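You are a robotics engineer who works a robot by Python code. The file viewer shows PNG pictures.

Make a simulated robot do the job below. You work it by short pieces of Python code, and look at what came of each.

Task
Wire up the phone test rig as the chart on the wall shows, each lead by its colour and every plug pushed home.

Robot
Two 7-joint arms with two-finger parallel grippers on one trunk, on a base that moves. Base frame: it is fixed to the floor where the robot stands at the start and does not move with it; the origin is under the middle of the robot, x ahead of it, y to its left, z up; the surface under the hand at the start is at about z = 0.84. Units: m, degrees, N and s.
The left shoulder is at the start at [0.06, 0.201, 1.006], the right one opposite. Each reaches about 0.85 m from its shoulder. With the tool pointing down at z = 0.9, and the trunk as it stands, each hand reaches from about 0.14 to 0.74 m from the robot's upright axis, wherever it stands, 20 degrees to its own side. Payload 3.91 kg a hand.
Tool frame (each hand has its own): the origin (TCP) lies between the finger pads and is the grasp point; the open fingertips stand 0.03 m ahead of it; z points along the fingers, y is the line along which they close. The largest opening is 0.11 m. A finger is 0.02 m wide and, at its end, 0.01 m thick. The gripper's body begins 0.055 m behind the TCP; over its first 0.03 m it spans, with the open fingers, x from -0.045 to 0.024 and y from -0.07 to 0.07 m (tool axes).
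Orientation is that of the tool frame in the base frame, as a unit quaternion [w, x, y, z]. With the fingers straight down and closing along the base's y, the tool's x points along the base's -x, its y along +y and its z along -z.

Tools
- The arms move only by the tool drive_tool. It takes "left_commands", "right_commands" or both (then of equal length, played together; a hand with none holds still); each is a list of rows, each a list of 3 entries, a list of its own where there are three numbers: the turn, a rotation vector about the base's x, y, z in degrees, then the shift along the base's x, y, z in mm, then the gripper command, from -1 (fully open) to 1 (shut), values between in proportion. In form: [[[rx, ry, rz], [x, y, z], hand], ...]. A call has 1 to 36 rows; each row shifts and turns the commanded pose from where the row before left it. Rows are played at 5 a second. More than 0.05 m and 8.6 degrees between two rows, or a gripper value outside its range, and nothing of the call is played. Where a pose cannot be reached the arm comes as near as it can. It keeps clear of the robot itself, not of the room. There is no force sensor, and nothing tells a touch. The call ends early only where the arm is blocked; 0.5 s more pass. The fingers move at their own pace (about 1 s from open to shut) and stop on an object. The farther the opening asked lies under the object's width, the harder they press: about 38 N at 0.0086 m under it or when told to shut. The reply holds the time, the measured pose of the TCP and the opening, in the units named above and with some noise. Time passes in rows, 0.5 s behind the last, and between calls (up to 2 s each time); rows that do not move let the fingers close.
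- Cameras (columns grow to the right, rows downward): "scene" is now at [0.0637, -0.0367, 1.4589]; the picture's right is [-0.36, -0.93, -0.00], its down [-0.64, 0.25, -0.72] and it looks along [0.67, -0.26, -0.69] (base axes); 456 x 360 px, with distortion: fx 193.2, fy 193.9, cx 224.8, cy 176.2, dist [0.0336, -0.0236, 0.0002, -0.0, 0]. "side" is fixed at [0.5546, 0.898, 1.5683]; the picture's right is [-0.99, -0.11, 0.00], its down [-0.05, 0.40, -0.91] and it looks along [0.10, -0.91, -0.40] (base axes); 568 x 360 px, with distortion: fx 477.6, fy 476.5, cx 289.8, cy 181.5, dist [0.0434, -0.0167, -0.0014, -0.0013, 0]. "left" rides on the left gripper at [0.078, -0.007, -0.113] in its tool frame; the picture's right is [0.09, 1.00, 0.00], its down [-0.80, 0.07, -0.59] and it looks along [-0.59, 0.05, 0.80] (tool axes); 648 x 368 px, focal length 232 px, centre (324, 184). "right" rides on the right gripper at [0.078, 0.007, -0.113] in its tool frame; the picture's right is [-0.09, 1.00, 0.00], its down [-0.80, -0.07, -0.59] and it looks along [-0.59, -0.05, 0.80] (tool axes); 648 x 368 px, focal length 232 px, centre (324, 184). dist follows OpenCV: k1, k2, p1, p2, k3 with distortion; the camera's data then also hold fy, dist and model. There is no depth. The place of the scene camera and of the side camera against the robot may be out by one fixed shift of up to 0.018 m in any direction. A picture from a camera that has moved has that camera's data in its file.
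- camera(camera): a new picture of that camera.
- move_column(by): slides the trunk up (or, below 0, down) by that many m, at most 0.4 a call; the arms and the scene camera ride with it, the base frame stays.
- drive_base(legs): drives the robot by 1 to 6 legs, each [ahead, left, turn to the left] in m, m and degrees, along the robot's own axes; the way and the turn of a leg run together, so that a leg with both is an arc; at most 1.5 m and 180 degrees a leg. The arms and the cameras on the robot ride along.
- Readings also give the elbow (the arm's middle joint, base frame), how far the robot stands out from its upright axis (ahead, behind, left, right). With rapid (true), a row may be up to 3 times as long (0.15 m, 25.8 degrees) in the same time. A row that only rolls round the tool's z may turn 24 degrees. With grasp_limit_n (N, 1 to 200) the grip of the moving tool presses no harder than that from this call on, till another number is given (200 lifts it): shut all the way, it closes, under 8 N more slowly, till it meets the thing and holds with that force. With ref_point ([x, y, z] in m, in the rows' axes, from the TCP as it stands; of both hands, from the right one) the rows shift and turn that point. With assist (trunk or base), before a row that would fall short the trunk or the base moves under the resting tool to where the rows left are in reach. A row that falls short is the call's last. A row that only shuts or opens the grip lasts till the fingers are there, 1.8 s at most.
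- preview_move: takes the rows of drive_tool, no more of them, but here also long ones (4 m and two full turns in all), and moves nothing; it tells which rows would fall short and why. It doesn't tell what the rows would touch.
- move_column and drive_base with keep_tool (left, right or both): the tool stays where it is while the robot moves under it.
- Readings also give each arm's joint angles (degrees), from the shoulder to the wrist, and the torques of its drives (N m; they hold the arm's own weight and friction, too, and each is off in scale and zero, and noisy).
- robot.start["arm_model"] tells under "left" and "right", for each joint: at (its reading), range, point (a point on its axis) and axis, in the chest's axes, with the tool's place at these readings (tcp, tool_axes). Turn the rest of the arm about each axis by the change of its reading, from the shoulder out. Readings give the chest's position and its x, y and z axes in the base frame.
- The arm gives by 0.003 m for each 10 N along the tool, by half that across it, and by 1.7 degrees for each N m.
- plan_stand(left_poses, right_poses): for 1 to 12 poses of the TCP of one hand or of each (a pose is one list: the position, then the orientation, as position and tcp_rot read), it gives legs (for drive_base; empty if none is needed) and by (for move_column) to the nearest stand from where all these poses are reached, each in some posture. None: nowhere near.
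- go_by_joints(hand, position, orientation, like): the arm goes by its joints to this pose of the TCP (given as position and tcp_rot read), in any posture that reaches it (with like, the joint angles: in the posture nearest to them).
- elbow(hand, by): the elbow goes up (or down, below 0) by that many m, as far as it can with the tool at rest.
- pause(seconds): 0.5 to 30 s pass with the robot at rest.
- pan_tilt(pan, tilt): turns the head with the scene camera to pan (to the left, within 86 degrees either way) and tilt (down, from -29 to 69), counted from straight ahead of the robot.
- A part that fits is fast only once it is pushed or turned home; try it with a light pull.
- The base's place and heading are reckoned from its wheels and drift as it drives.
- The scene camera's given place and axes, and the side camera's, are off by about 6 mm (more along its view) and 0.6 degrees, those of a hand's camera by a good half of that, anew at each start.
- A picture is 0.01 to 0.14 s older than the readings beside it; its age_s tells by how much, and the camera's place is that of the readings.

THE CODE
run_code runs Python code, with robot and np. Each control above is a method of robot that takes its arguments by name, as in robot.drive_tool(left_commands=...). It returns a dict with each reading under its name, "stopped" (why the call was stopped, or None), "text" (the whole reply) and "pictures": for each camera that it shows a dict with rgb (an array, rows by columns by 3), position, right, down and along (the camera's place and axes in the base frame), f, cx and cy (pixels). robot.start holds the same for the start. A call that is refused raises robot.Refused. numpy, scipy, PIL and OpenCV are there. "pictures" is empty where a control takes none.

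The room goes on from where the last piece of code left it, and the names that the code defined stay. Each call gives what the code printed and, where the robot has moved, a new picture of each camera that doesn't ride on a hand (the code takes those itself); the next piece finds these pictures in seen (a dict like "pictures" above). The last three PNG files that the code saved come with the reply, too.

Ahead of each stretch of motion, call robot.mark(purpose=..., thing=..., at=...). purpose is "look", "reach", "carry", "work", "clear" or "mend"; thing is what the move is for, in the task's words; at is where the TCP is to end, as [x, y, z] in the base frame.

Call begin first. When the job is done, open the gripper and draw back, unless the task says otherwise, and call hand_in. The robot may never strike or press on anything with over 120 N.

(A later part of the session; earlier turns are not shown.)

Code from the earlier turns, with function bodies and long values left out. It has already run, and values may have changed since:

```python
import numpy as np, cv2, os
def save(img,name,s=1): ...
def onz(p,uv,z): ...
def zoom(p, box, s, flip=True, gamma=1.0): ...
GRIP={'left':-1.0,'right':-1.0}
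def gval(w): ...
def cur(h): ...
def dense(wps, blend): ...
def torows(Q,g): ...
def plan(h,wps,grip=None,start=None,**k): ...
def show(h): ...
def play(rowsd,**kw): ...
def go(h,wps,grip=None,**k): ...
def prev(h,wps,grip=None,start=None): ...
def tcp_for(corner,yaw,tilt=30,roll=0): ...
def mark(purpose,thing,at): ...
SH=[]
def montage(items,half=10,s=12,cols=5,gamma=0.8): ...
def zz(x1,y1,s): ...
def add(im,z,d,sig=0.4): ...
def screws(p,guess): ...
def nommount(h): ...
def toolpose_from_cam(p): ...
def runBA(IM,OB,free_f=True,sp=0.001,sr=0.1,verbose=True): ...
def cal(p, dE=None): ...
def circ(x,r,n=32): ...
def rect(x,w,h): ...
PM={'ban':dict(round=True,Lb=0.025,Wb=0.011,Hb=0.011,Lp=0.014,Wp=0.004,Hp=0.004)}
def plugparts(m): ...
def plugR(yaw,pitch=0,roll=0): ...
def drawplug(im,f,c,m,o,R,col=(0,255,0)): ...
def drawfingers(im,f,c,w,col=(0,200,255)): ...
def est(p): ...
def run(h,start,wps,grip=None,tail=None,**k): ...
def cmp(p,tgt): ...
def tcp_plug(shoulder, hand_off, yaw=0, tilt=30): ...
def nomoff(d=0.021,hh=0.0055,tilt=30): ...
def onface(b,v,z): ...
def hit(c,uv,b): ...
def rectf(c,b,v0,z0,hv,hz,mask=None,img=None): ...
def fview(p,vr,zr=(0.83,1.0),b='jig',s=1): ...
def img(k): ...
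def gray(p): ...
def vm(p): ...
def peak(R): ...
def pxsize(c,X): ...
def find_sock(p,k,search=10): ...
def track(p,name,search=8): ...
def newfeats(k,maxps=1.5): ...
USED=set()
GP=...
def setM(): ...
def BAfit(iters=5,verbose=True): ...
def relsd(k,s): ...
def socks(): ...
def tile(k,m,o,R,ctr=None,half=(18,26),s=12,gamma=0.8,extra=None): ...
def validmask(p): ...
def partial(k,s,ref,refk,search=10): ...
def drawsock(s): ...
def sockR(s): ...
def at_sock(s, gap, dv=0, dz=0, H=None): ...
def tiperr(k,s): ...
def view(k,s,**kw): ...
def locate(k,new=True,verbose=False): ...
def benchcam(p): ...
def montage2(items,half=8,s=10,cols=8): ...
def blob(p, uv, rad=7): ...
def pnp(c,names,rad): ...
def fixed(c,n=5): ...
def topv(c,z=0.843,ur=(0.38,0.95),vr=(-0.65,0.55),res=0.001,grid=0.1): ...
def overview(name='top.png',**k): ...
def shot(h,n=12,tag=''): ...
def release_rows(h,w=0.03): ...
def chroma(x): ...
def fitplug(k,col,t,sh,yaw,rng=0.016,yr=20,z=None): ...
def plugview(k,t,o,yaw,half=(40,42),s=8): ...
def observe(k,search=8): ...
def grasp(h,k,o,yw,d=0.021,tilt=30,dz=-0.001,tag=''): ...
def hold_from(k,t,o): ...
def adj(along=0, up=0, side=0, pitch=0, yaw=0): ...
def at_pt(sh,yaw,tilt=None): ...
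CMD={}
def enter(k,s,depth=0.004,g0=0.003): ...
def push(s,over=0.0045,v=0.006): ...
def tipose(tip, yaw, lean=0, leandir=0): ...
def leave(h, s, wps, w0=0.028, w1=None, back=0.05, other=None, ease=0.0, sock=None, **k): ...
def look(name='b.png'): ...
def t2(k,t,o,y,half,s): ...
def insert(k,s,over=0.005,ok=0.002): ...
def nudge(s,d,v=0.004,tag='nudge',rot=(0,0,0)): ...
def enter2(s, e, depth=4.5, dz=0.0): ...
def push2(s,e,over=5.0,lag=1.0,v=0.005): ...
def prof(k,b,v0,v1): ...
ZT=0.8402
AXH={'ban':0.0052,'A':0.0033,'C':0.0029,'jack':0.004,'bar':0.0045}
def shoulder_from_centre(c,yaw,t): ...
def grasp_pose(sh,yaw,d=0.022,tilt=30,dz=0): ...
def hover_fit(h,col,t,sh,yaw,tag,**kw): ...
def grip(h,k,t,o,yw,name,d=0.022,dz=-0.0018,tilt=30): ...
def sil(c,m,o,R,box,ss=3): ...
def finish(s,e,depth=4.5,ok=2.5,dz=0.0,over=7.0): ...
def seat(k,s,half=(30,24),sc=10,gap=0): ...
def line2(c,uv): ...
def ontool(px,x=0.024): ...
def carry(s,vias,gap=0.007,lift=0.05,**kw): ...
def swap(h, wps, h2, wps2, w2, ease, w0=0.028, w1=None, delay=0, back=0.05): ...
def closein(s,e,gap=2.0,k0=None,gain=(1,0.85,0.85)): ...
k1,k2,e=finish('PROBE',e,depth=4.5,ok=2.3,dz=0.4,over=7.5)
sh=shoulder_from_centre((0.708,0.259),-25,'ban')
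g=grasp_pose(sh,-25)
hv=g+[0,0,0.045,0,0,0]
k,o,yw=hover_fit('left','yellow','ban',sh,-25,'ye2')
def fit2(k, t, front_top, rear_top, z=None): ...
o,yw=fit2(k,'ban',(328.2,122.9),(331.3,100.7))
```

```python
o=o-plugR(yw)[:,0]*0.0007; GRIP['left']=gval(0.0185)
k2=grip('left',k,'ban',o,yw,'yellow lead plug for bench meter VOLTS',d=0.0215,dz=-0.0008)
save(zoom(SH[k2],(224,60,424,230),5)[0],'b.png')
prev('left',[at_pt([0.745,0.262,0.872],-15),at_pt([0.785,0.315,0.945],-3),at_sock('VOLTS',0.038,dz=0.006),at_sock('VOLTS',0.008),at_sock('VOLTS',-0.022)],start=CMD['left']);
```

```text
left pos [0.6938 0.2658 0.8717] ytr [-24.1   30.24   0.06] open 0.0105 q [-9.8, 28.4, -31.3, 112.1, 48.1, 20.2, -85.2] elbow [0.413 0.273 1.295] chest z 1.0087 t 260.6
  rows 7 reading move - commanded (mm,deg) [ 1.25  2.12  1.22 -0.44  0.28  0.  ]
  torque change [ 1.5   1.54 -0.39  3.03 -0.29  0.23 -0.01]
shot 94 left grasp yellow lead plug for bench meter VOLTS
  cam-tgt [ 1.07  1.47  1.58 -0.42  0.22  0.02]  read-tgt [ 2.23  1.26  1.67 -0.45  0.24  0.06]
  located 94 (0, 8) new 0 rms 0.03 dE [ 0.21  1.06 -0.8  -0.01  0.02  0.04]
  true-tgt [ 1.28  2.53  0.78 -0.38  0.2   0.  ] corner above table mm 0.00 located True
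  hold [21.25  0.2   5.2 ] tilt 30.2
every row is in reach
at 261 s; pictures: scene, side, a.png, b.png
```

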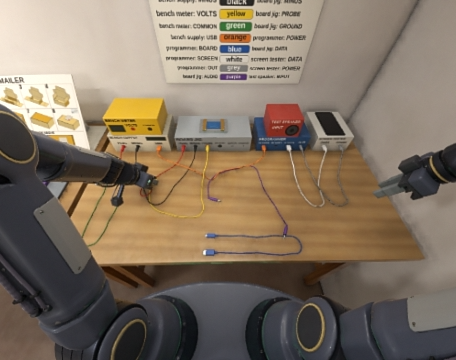

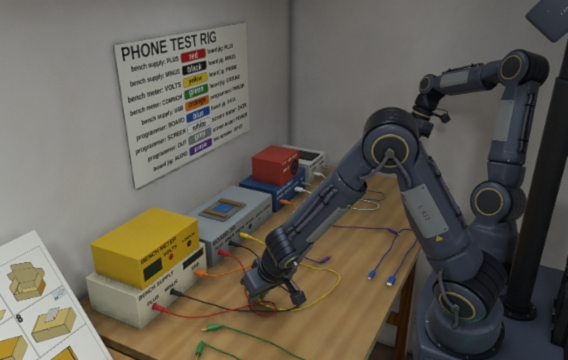

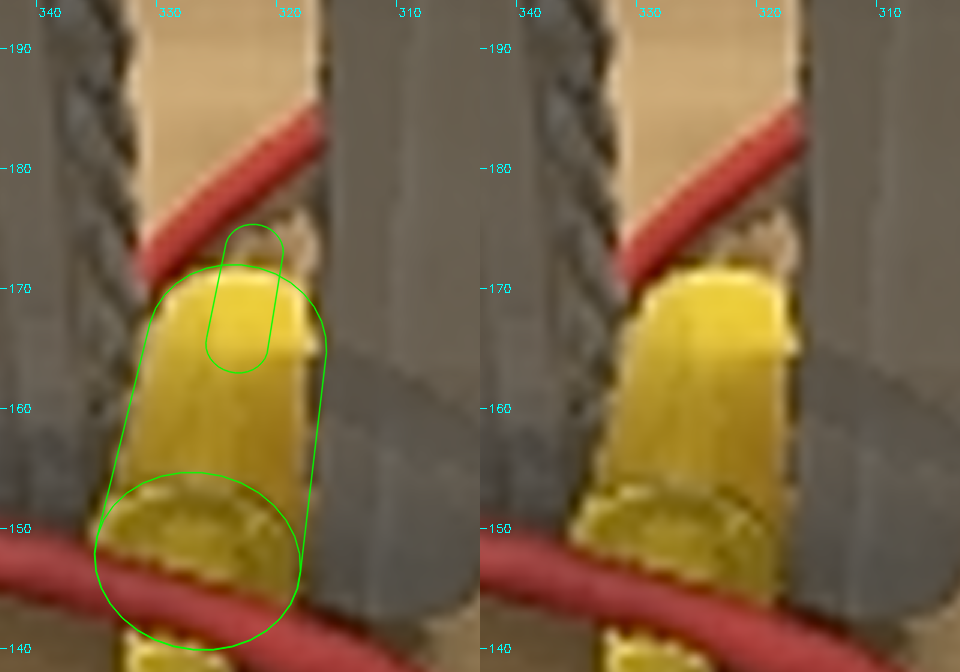

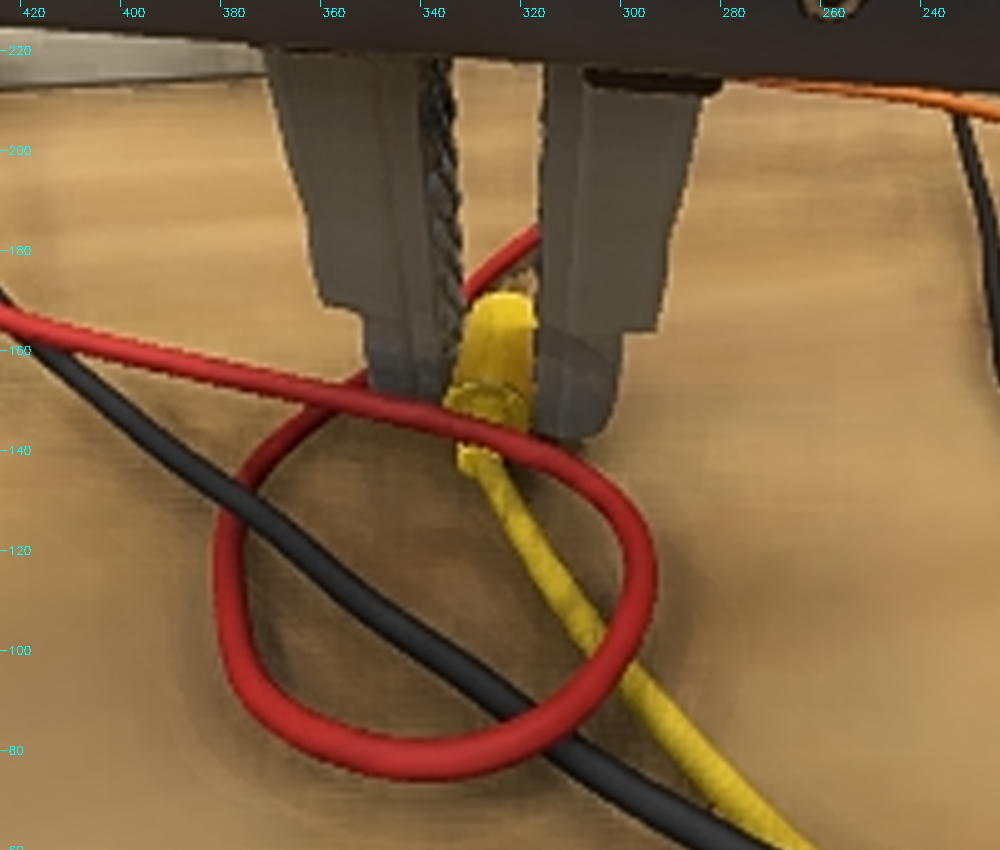

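```python
adj(along=-0.3,side=0.1)
k=carry('VOLTS',[at_pt([0.728,0.250,0.860],-22),at_pt([0.765,0.268,0.885],-14),at_pt([0.795,0.325,0.955],-3)],gap=0.008,lift=0,v=0.03)
e=tiperr(k,'VOLTS'); save(zoom(SH[k],(0,0,648,368),2)[0],'b.png'); save(view(k,'VOLTS'),'a.png')
```

```text
left pos [0.8289 0.3484 0.9846] ytr [ 0.43 29.95 -0.05] open 0.0105 q [-20.9, 43.1, -57.8, 74.4, 38.5, 45.4, -40.2] elbow [0.47  0.204 1.268] chest z 1.0089 t 263.0
  rows 11 reading move - commanded (mm,deg) [ 1.19 -1.08 -3.92  0.06 -0.5  -0.12]
shot 95 left near VOLTS
  located 95 (1, 41) new 1 rms 0.09 dE [-1.09  1.11 -0.25  0.12  0.02  0.09]
  true-tgt [ 2.95  1.93 -1.65 -0.35 -0.3  -0.11]
  tip - socket (u,v,z) mm [-5.05  1.75 -1.87] plug yaw/pitch/roll [-0.45 -0.3  -0.11]
at 263 s; pictures: scene, side, b.png, a.png
```

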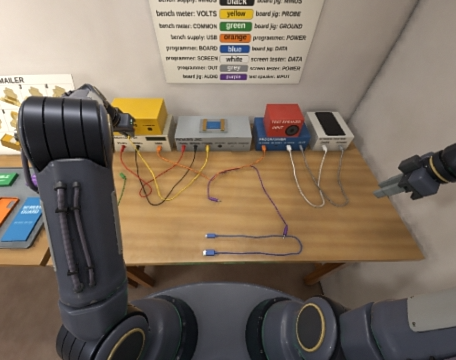

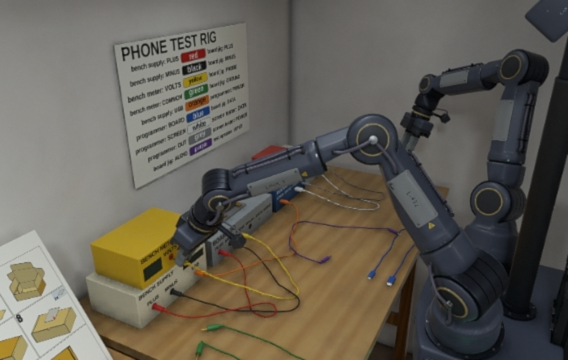

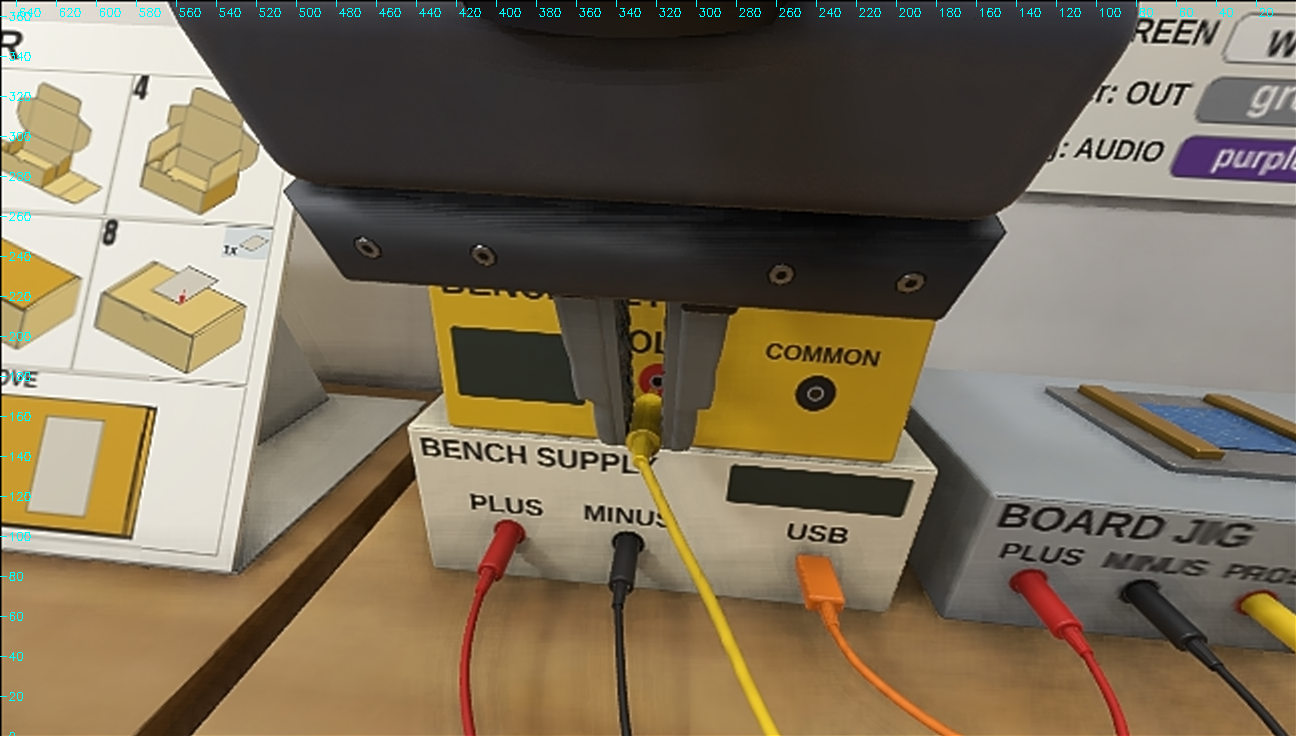

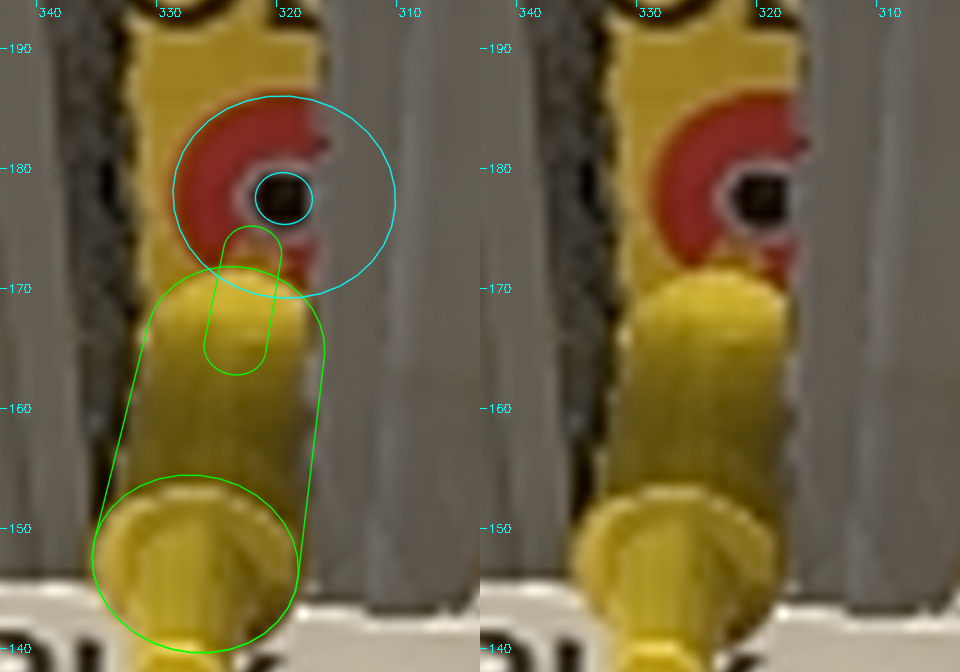

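```python
adj(side=-0.1,along=-0.3)
k1,e=closein('VOLTS',e); save(view(k1,'VOLTS'),'a.png')
```

```text
shot 96 left close VOLTS
  located 96 (1, 42) new 0 rms 0.08 dE [-0.29  0.9   0.52  0.11 -0.09  0.02]
  tip - socket (u,v,z) mm [-1.86  0.78  0.17] plug yaw/pitch/roll [ 0.11  0.15 -0.12]
at 264 s; pictures: scene, side, a.png
```

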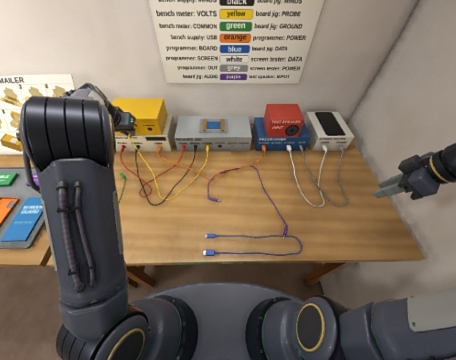

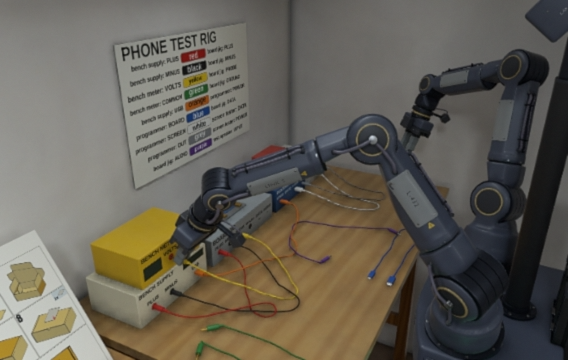

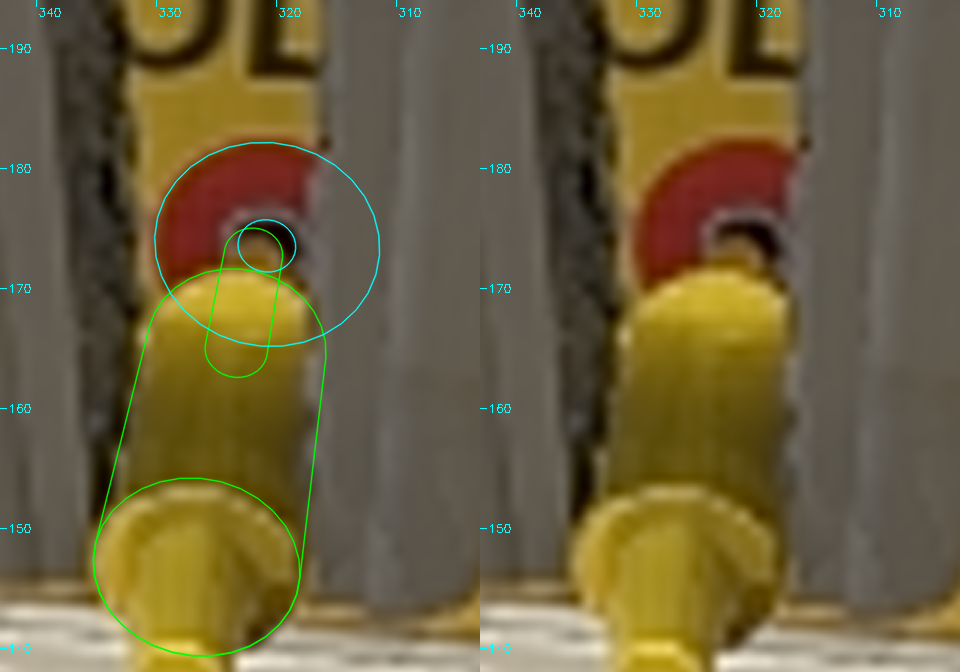

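```python
k1,k2,e=finish('VOLTS',e,depth=4.5,ok=2.3,dz=0.2,over=6.5)
if k2: save(zoom(SH[k2],(150,80,470,230),4)[0],'b.png'); print({n:np.round(r,2).tolist() for (kk,n),r in GP['res'].items() if kk==k2 and np.abs(r).max()>0.2})
overview()
```

```text
shot 97 left enter VOLTS
  located 97 (1, 41) new 0 rms 0.08 dE [-0.35  1.51  0.51  0.04 -0.   -0.01]
  dtorque [-0.45 -0.01 -0.18 -0.13  0.21 -0.28 -0.03]
  tip - socket (u,v,z) mm [2.9  0.13 0.48] plug yaw/pitch/roll [ 0.15  0.05 -0.1 ]
shot 98 left home VOLTS
  located 98 (1, 39) new 0 rms 0.05 dE [-0.17  0.5   1.03  0.16 -0.09  0.03]
  dtorque [ 0.02  0.7   0.64 -4.06  0.98 -2.7   0.01]
  tip - socket (u,v,z) mm [13.82  0.22  0.43] plug yaw/pitch/roll [-0.02 -0.55 -0.36]
  lag along 4.0
{'f150': [-0.31, -0.06]}
at 267 s; pictures: scene, side, a.png, b.png, top.png
```

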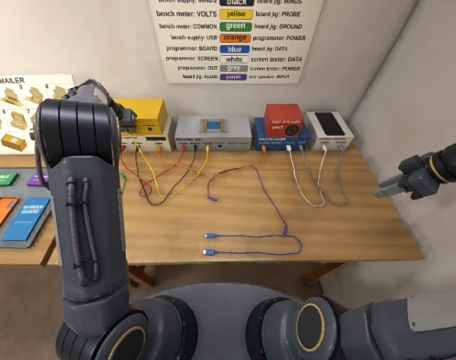

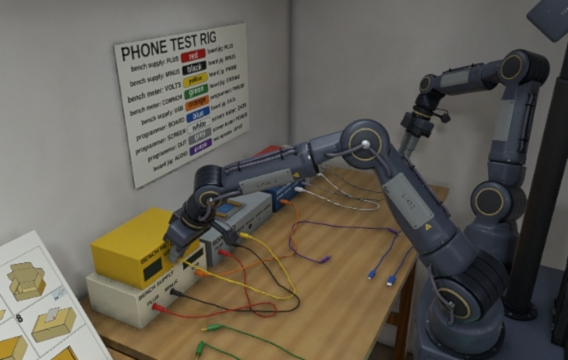

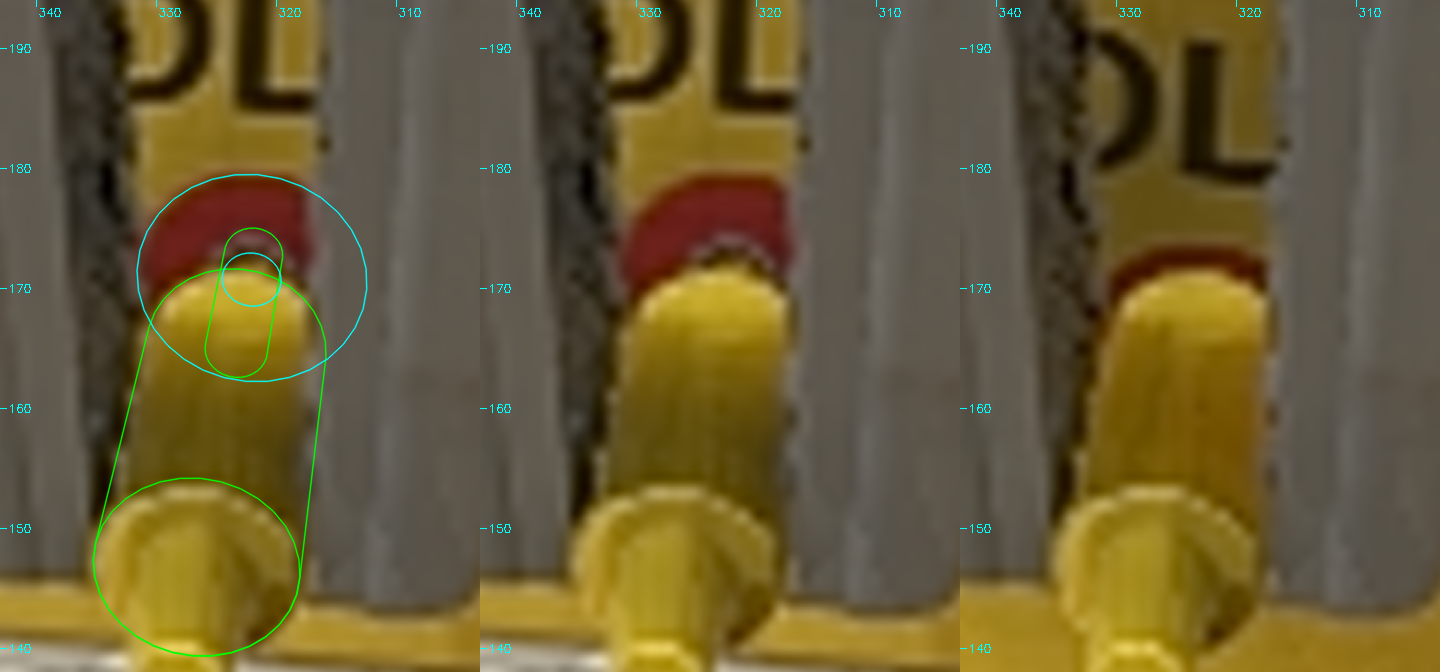

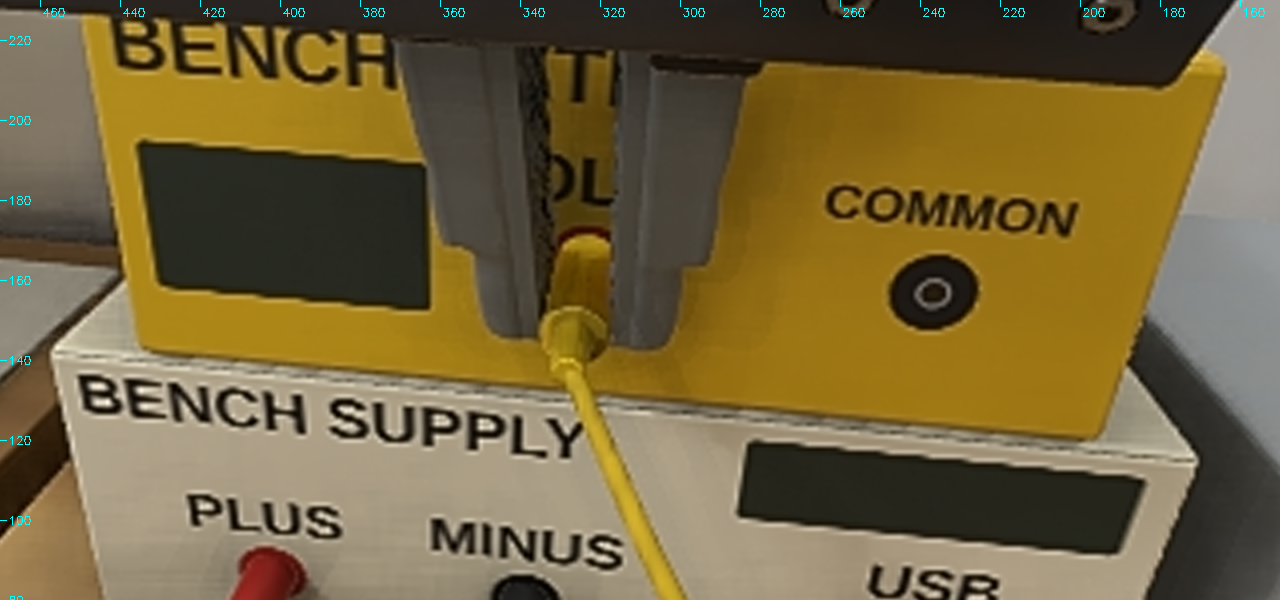

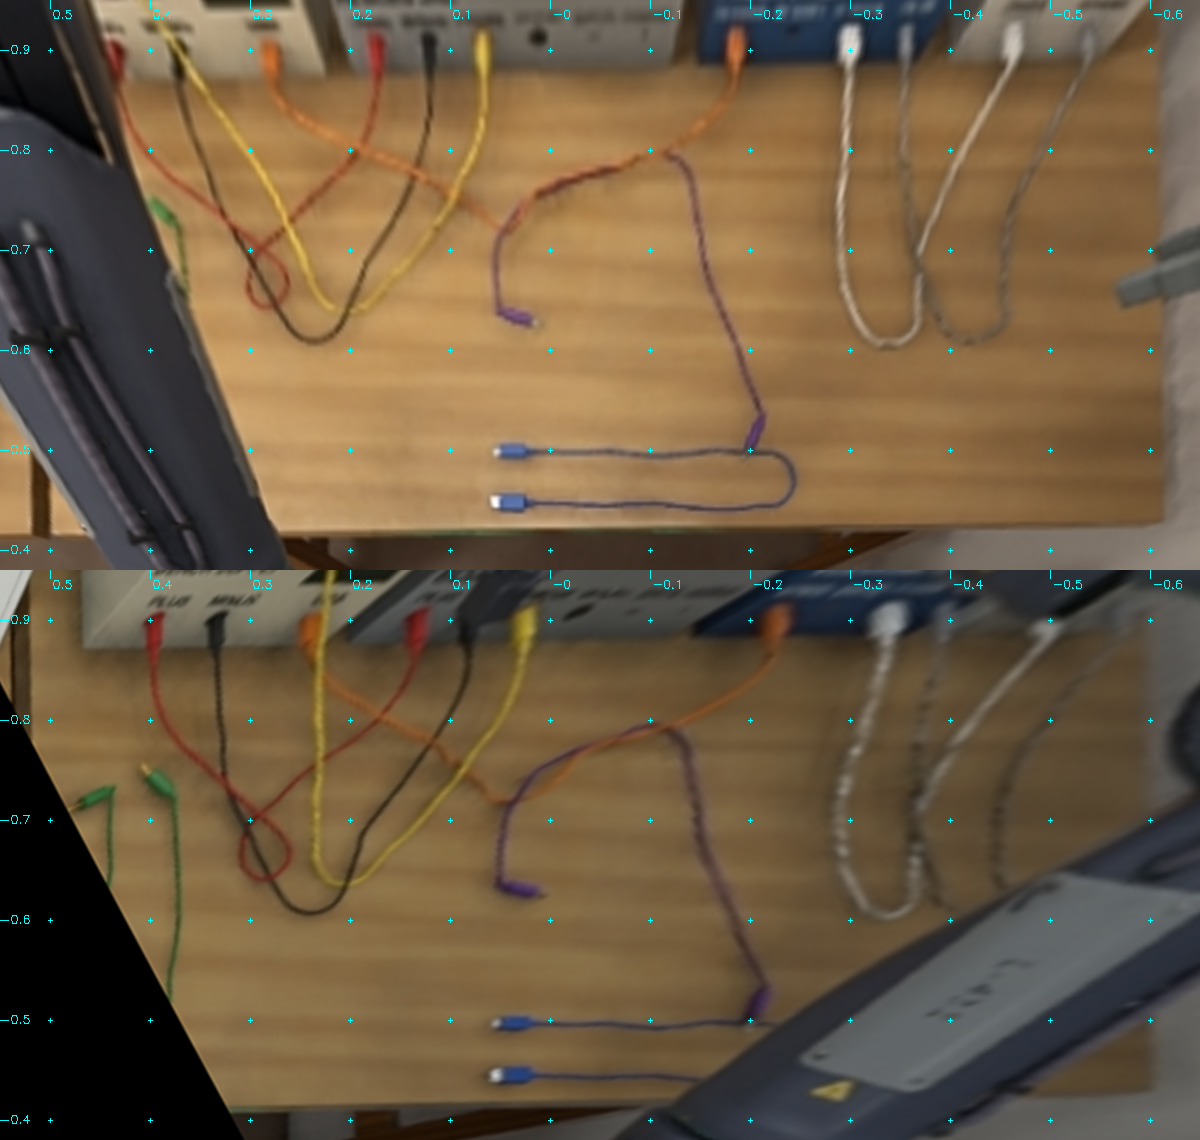

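```python
USED.add('VOLTS')
c=cal(SH[93]); a=onz(c,np.array([648-240/2,368-528/2]),ZT+0.005); b=onz(c,np.array([648-290/2,368-553/2]),ZT+0.005); print(a,b,np.degrees(np.arctan2(*(a-b)[1::-1])))
sh=shoulder_from_centre((0.739,0.390),38,'ban'); g=grasp_pose(sh,38); hv=g+[0,0,0.04,0,0,0]
mark('reach','green lead plug for board jig GROUND',g)
leave('left',CMD['left'],[np.array([0.755,0.378,0.99,20,30,0]),hv],w0=0.026,w1=0.026,ease=0.008)
k,o,yw=hover_fit('left','green','ban',sh,38,'gr1')
```

```text
[0.74559504 0.40027702 0.8452    ] [0.72652502 0.37951431 0.8452    ] 47.43331104590744
left pos [0.7278 0.3814 0.9085] ytr [37.82 29.85 -0.15] open 0.0257 q [-33.3, 47.9, -71.4, 100.2, 41.4, 24.8, -12.2] elbow [0.463 0.146 1.263] chest z 1.0086 t 269.9
shot 99 left hover gr1
  located 99 (1, 14) new 1 rms 0.02 dE [-0.1   0.52  0.23  0.02 -0.04 -0.03]
  plug shoulder [0.745  0.3995 0.8454] yaw 46.0 cost 288
at 270 s; pictures: scene, side, a.png, b.png
```

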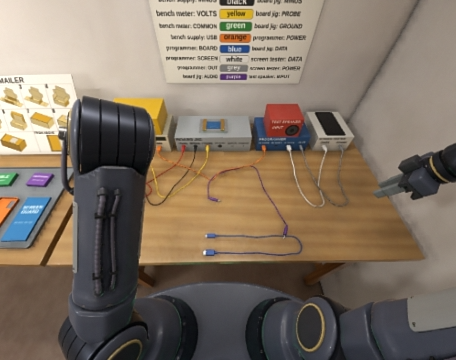

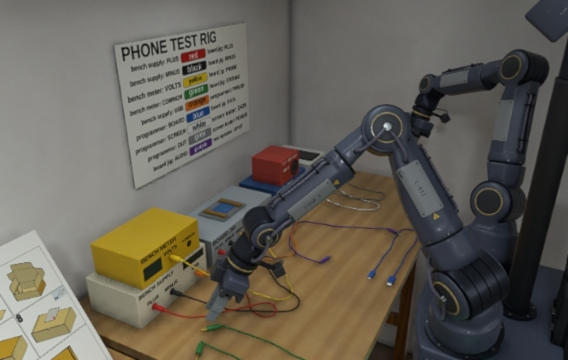

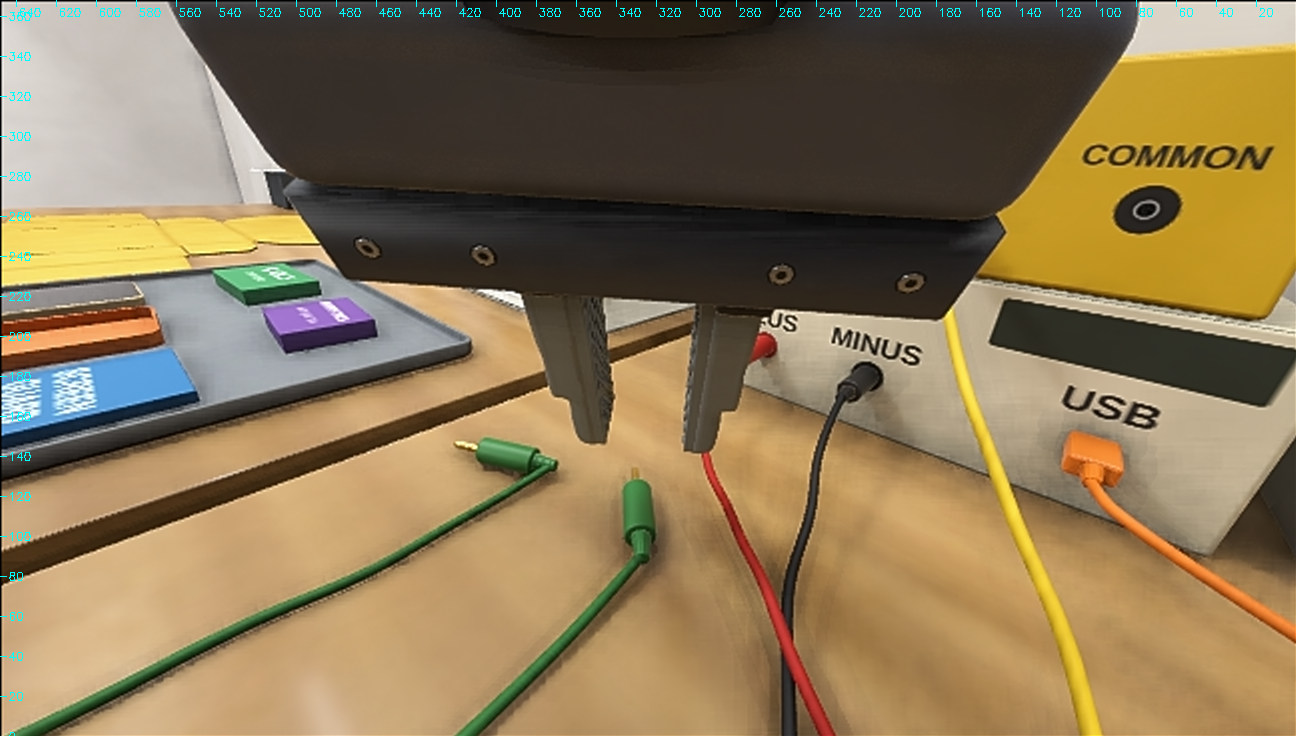

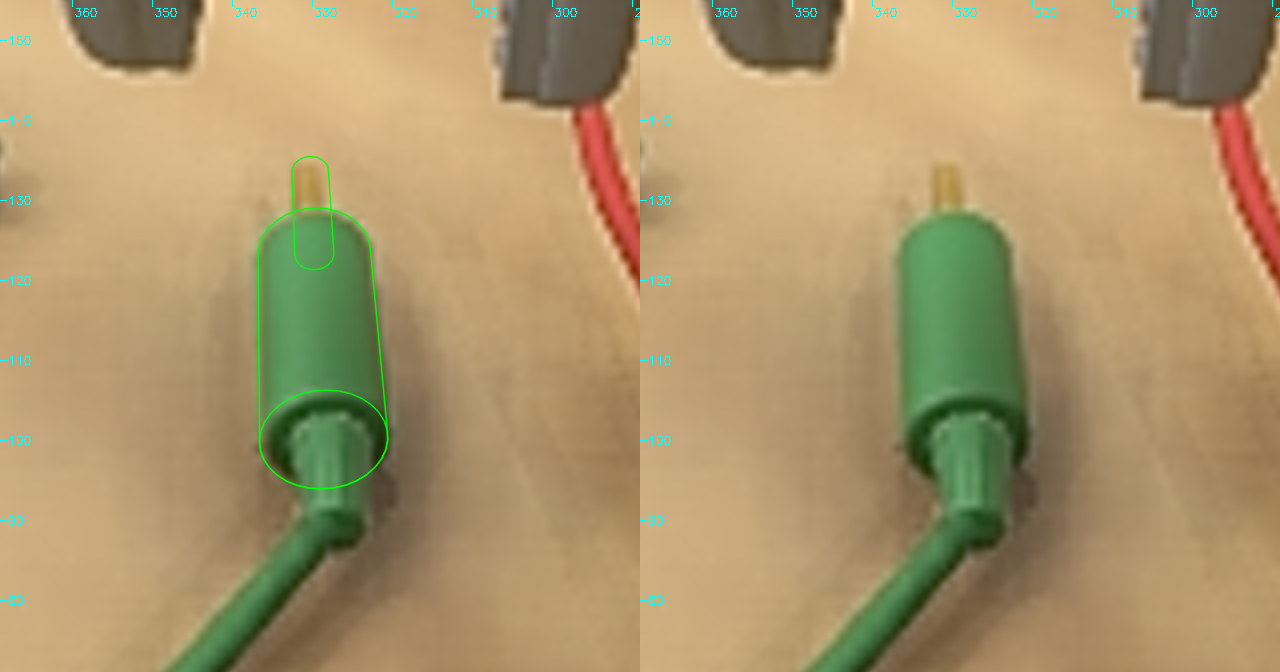

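```python
o=o-plugR(yw)[:,0]*0.0005; yw+=0.7
oG2,ywG2=fitplug(k,'green','ban',shoulder_from_centre((0.725,0.452),115,'ban'),115,z=ZT+AXH['ban'],rng=0.008)
k2=grip('left',k,'ban',o,yw,'green lead plug for board jig GROUND',d=0.022,dz=-0.001)
```

```text
plug shoulder [0.7157 0.4673 0.8454] yaw 113.0 cost 397
left pos [0.7252 0.3789 0.8707] ytr [46.78 29.92  0.35] open 0.0102 q [-33.2, 56.7, -72.5, 100.6, 46.8, 23.6, -4.1] elbow [0.492 0.113 1.232] chest z 1.0072 t 271.6
  rows 6 reading move - commanded (mm,deg) [ 0.41  1.58  0.4   0.06 -0.08  0.24]
  torque change [-0.12 -1.18 -0.51  0.92  0.09 -0.08  0.03]
shot 100 left grasp green lead plug for board jig GROUND
  cam-tgt [ 1.45 -1.78  2.14 -0.    0.    0.23]  read-tgt [ 0.37  0.82  0.87  0.1  -0.08  0.35]
  located 100 (0, 4) new 4 rms 0.01 dE [-0.75  1.35 -0.78 -0.01  0.01  0.03]
  true-tgt [ 0.7  -0.42  1.35  0.02 -0.02  0.23] corner above table mm 0.35 located True
  hold [21.84  0.2   4.85] tilt 29.98
at 272 s; pictures: scene, side, a.png
```

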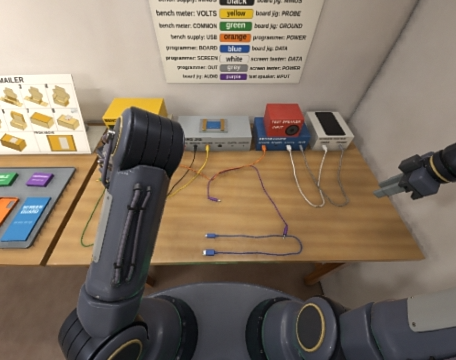

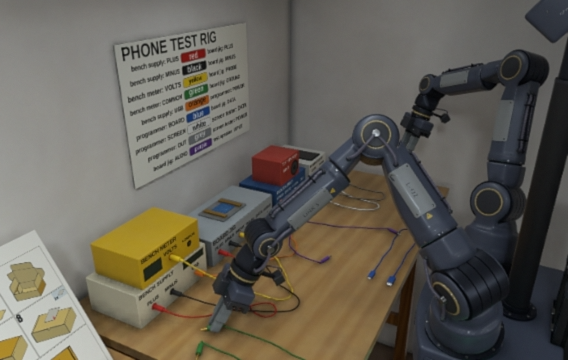

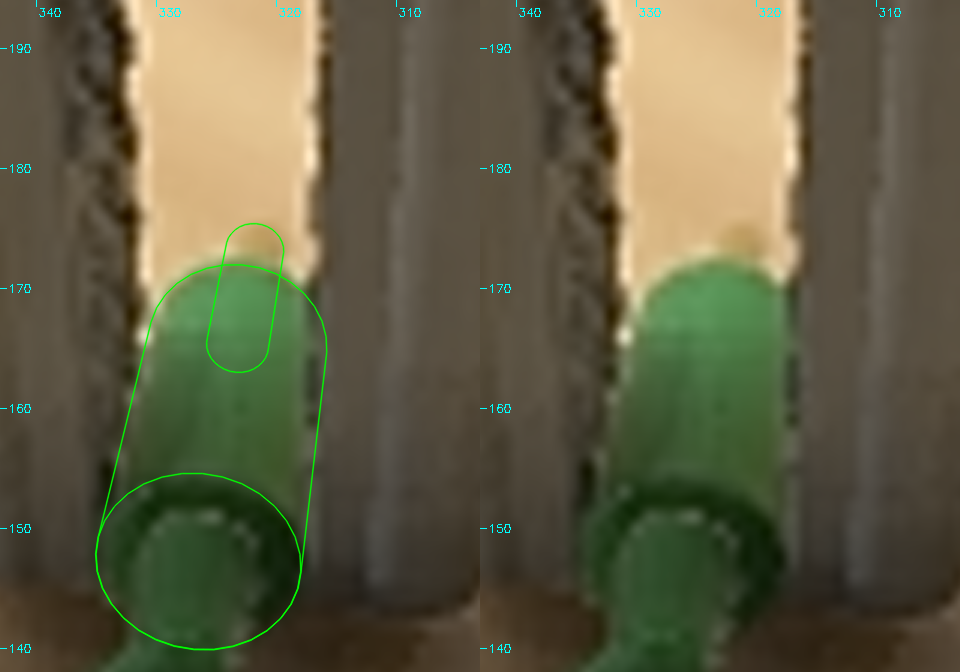

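```python
adj(along=0.3,side=-0.2)
k=carry('GROUND',[at_pt([0.705,0.30,0.915],28),at_pt([0.72,0.11,0.92],6),at_pt([0.78,0.02,0.908],1)],gap=0.008,lift=0.04)
e=tiperr(k,'GROUND'); save(zoom(SH[k],(0,0,648,368),2)[0],'b.png')
k1,e=closein('GROUND',e); save(np.hstack([view(k,'GROUND')[:,:480],view(k1,'GROUND')]),'a.png')
```

```text
left pos [0.8316 0.0095 0.897 ] ytr [ 0.87 29.98  0.2 ] open 0.0102 q [-53.0, 70.4, -60.5, 75.4, 41.3, 36.0, -2.4] elbow [ 0.445 -0.003  1.199] chest z 1.0085 t 275.1
  rows 16 reading move - commanded (mm,deg) [ 1.12 -1.64 -0.71 -0.23  0.08 -0.15]
shot 101 left near GROUND
  located 101 (2, 39) new 1 rms 0.03 dE [ 0.2  -0.43 -0.57  0.07 -0.01 -0.06]
  true-tgt [ 0.7  -0.13  0.39 -0.11 -0.03  0.11]
  tip - socket (u,v,z) mm [-7.34 -0.18  0.37] plug yaw/pitch/roll [-0.11 -0.03  0.11]
shot 102 left close GROUND
  located 102 (2, 39) new 0 rms 0.03 dE [-0.55  0.47  0.27  0.02 -0.05 -0.04]
  tip - socket (u,v,z) mm [-1.76 -0.85 -0.51] plug yaw/pitch/roll [-0.07 -0.04  0.12]
at 276 s; pictures: scene, side, b.png, a.png
```

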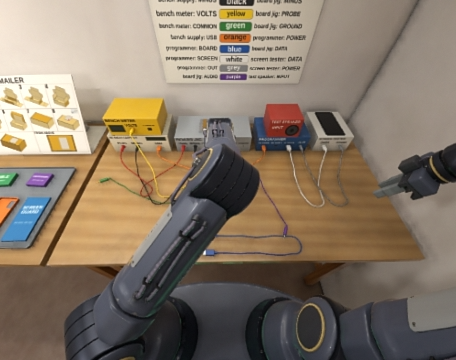

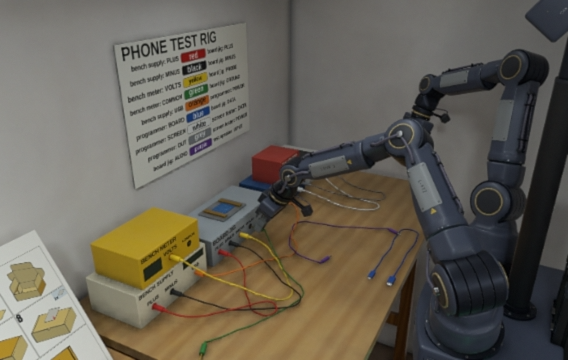

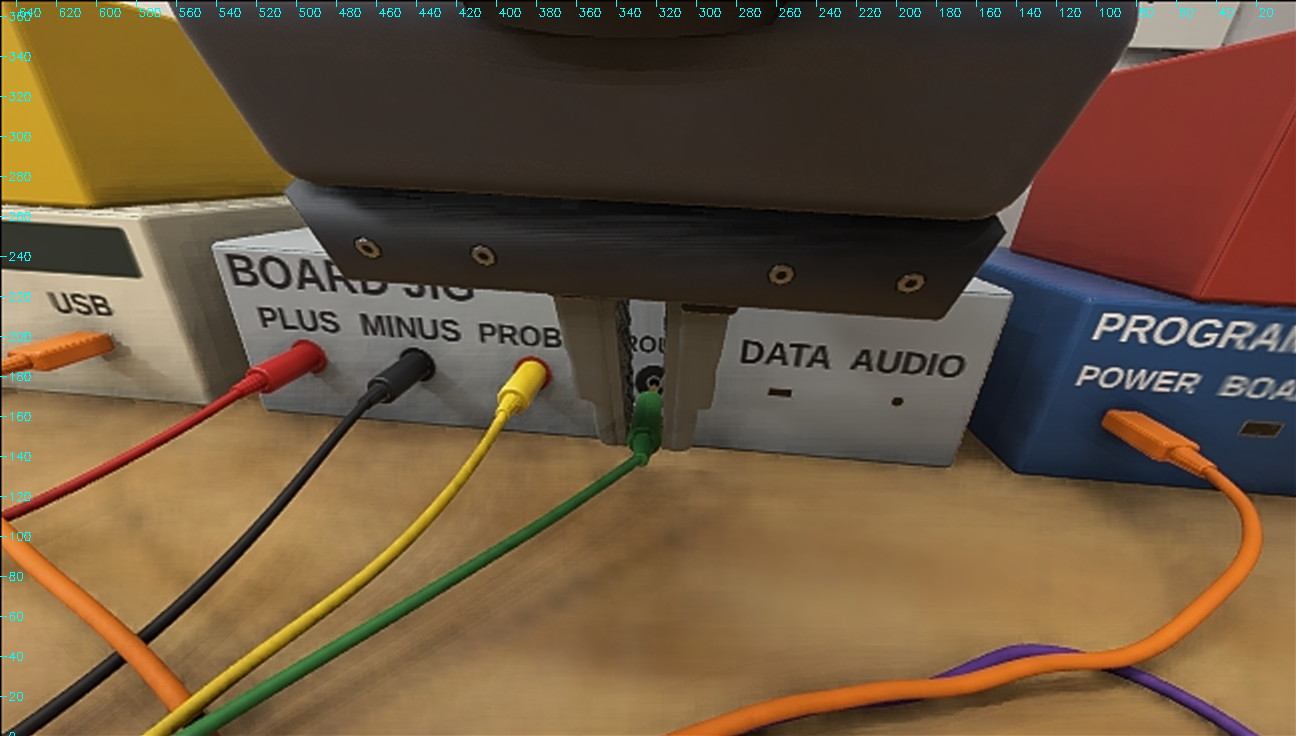

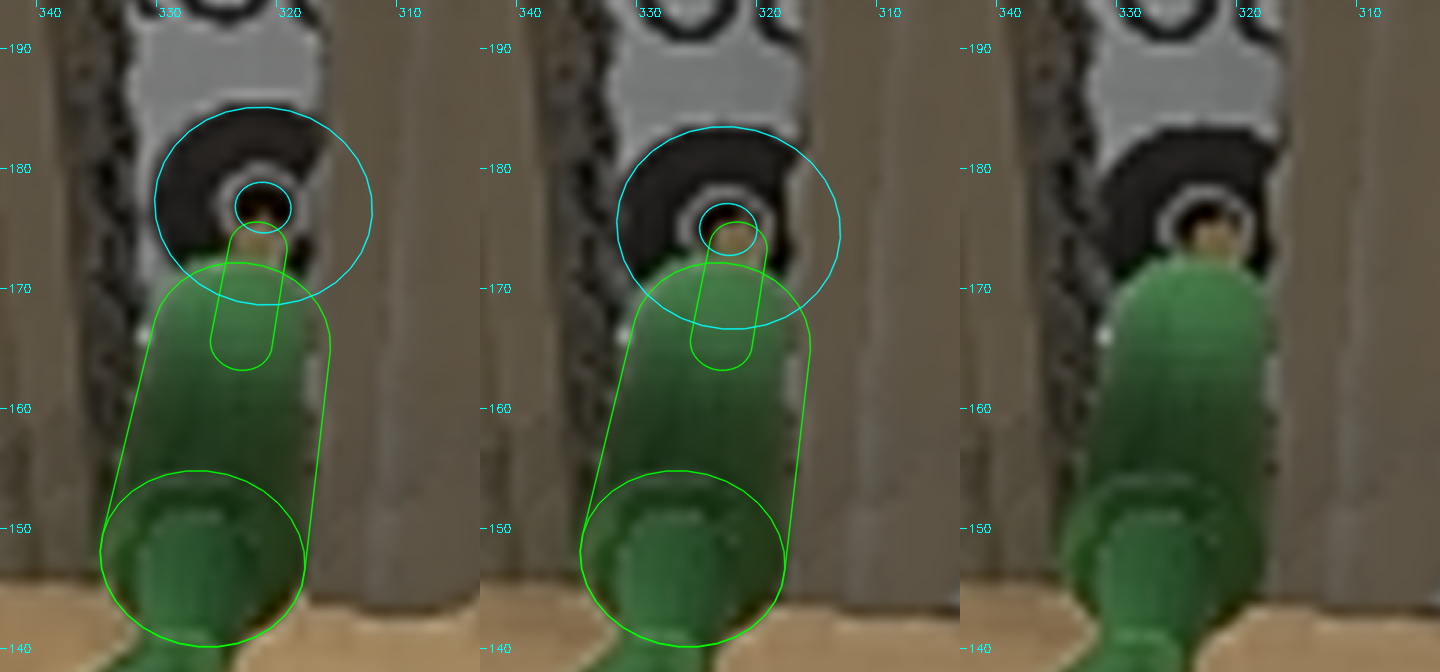

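```python
save(np.hstack([seat(k,'PROBE',half=(24,22),sc=12),seat(k,'jMINUS',half=(30,22),sc=12)]),'b.png')
e=e*np.array([1,0.85,0.7]); k1,k2,e=finish('GROUND',e,depth=4.5,ok=2.3,over=7.5); overview()
```

```text
shot 103 left enter GROUND
  located 103 (2, 39) new 0 rms 0.03 dE [ 0.28 -0.67 -1.11  0.04  0.03  0.02]
  dtorque [ 0.39 -2.06 -1.01 -1.02  0.   -0.91 -0.01]
  tip - socket (u,v,z) mm [ 3.21 -0.03 -0.27] plug yaw/pitch/roll [-0.13 -0.4   0.09]
shot 104 left home GROUND
  located 104 (2, 35) new 0 rms 0.03 dE [-0.55 -0.16 -0.56  0.06  0.01 -0.07]
  dtorque [ 1.75 -3.06 -3.84 -5.43  0.05 -3.7   0.01]
  tip - socket (u,v,z) mm [13.86 -0.07 -0.32] plug yaw/pitch/roll [-0.04 -1.21  0.14]
  lag along 6.4
at 279 s; pictures: scene, side, b.png, a.png, top.png
```

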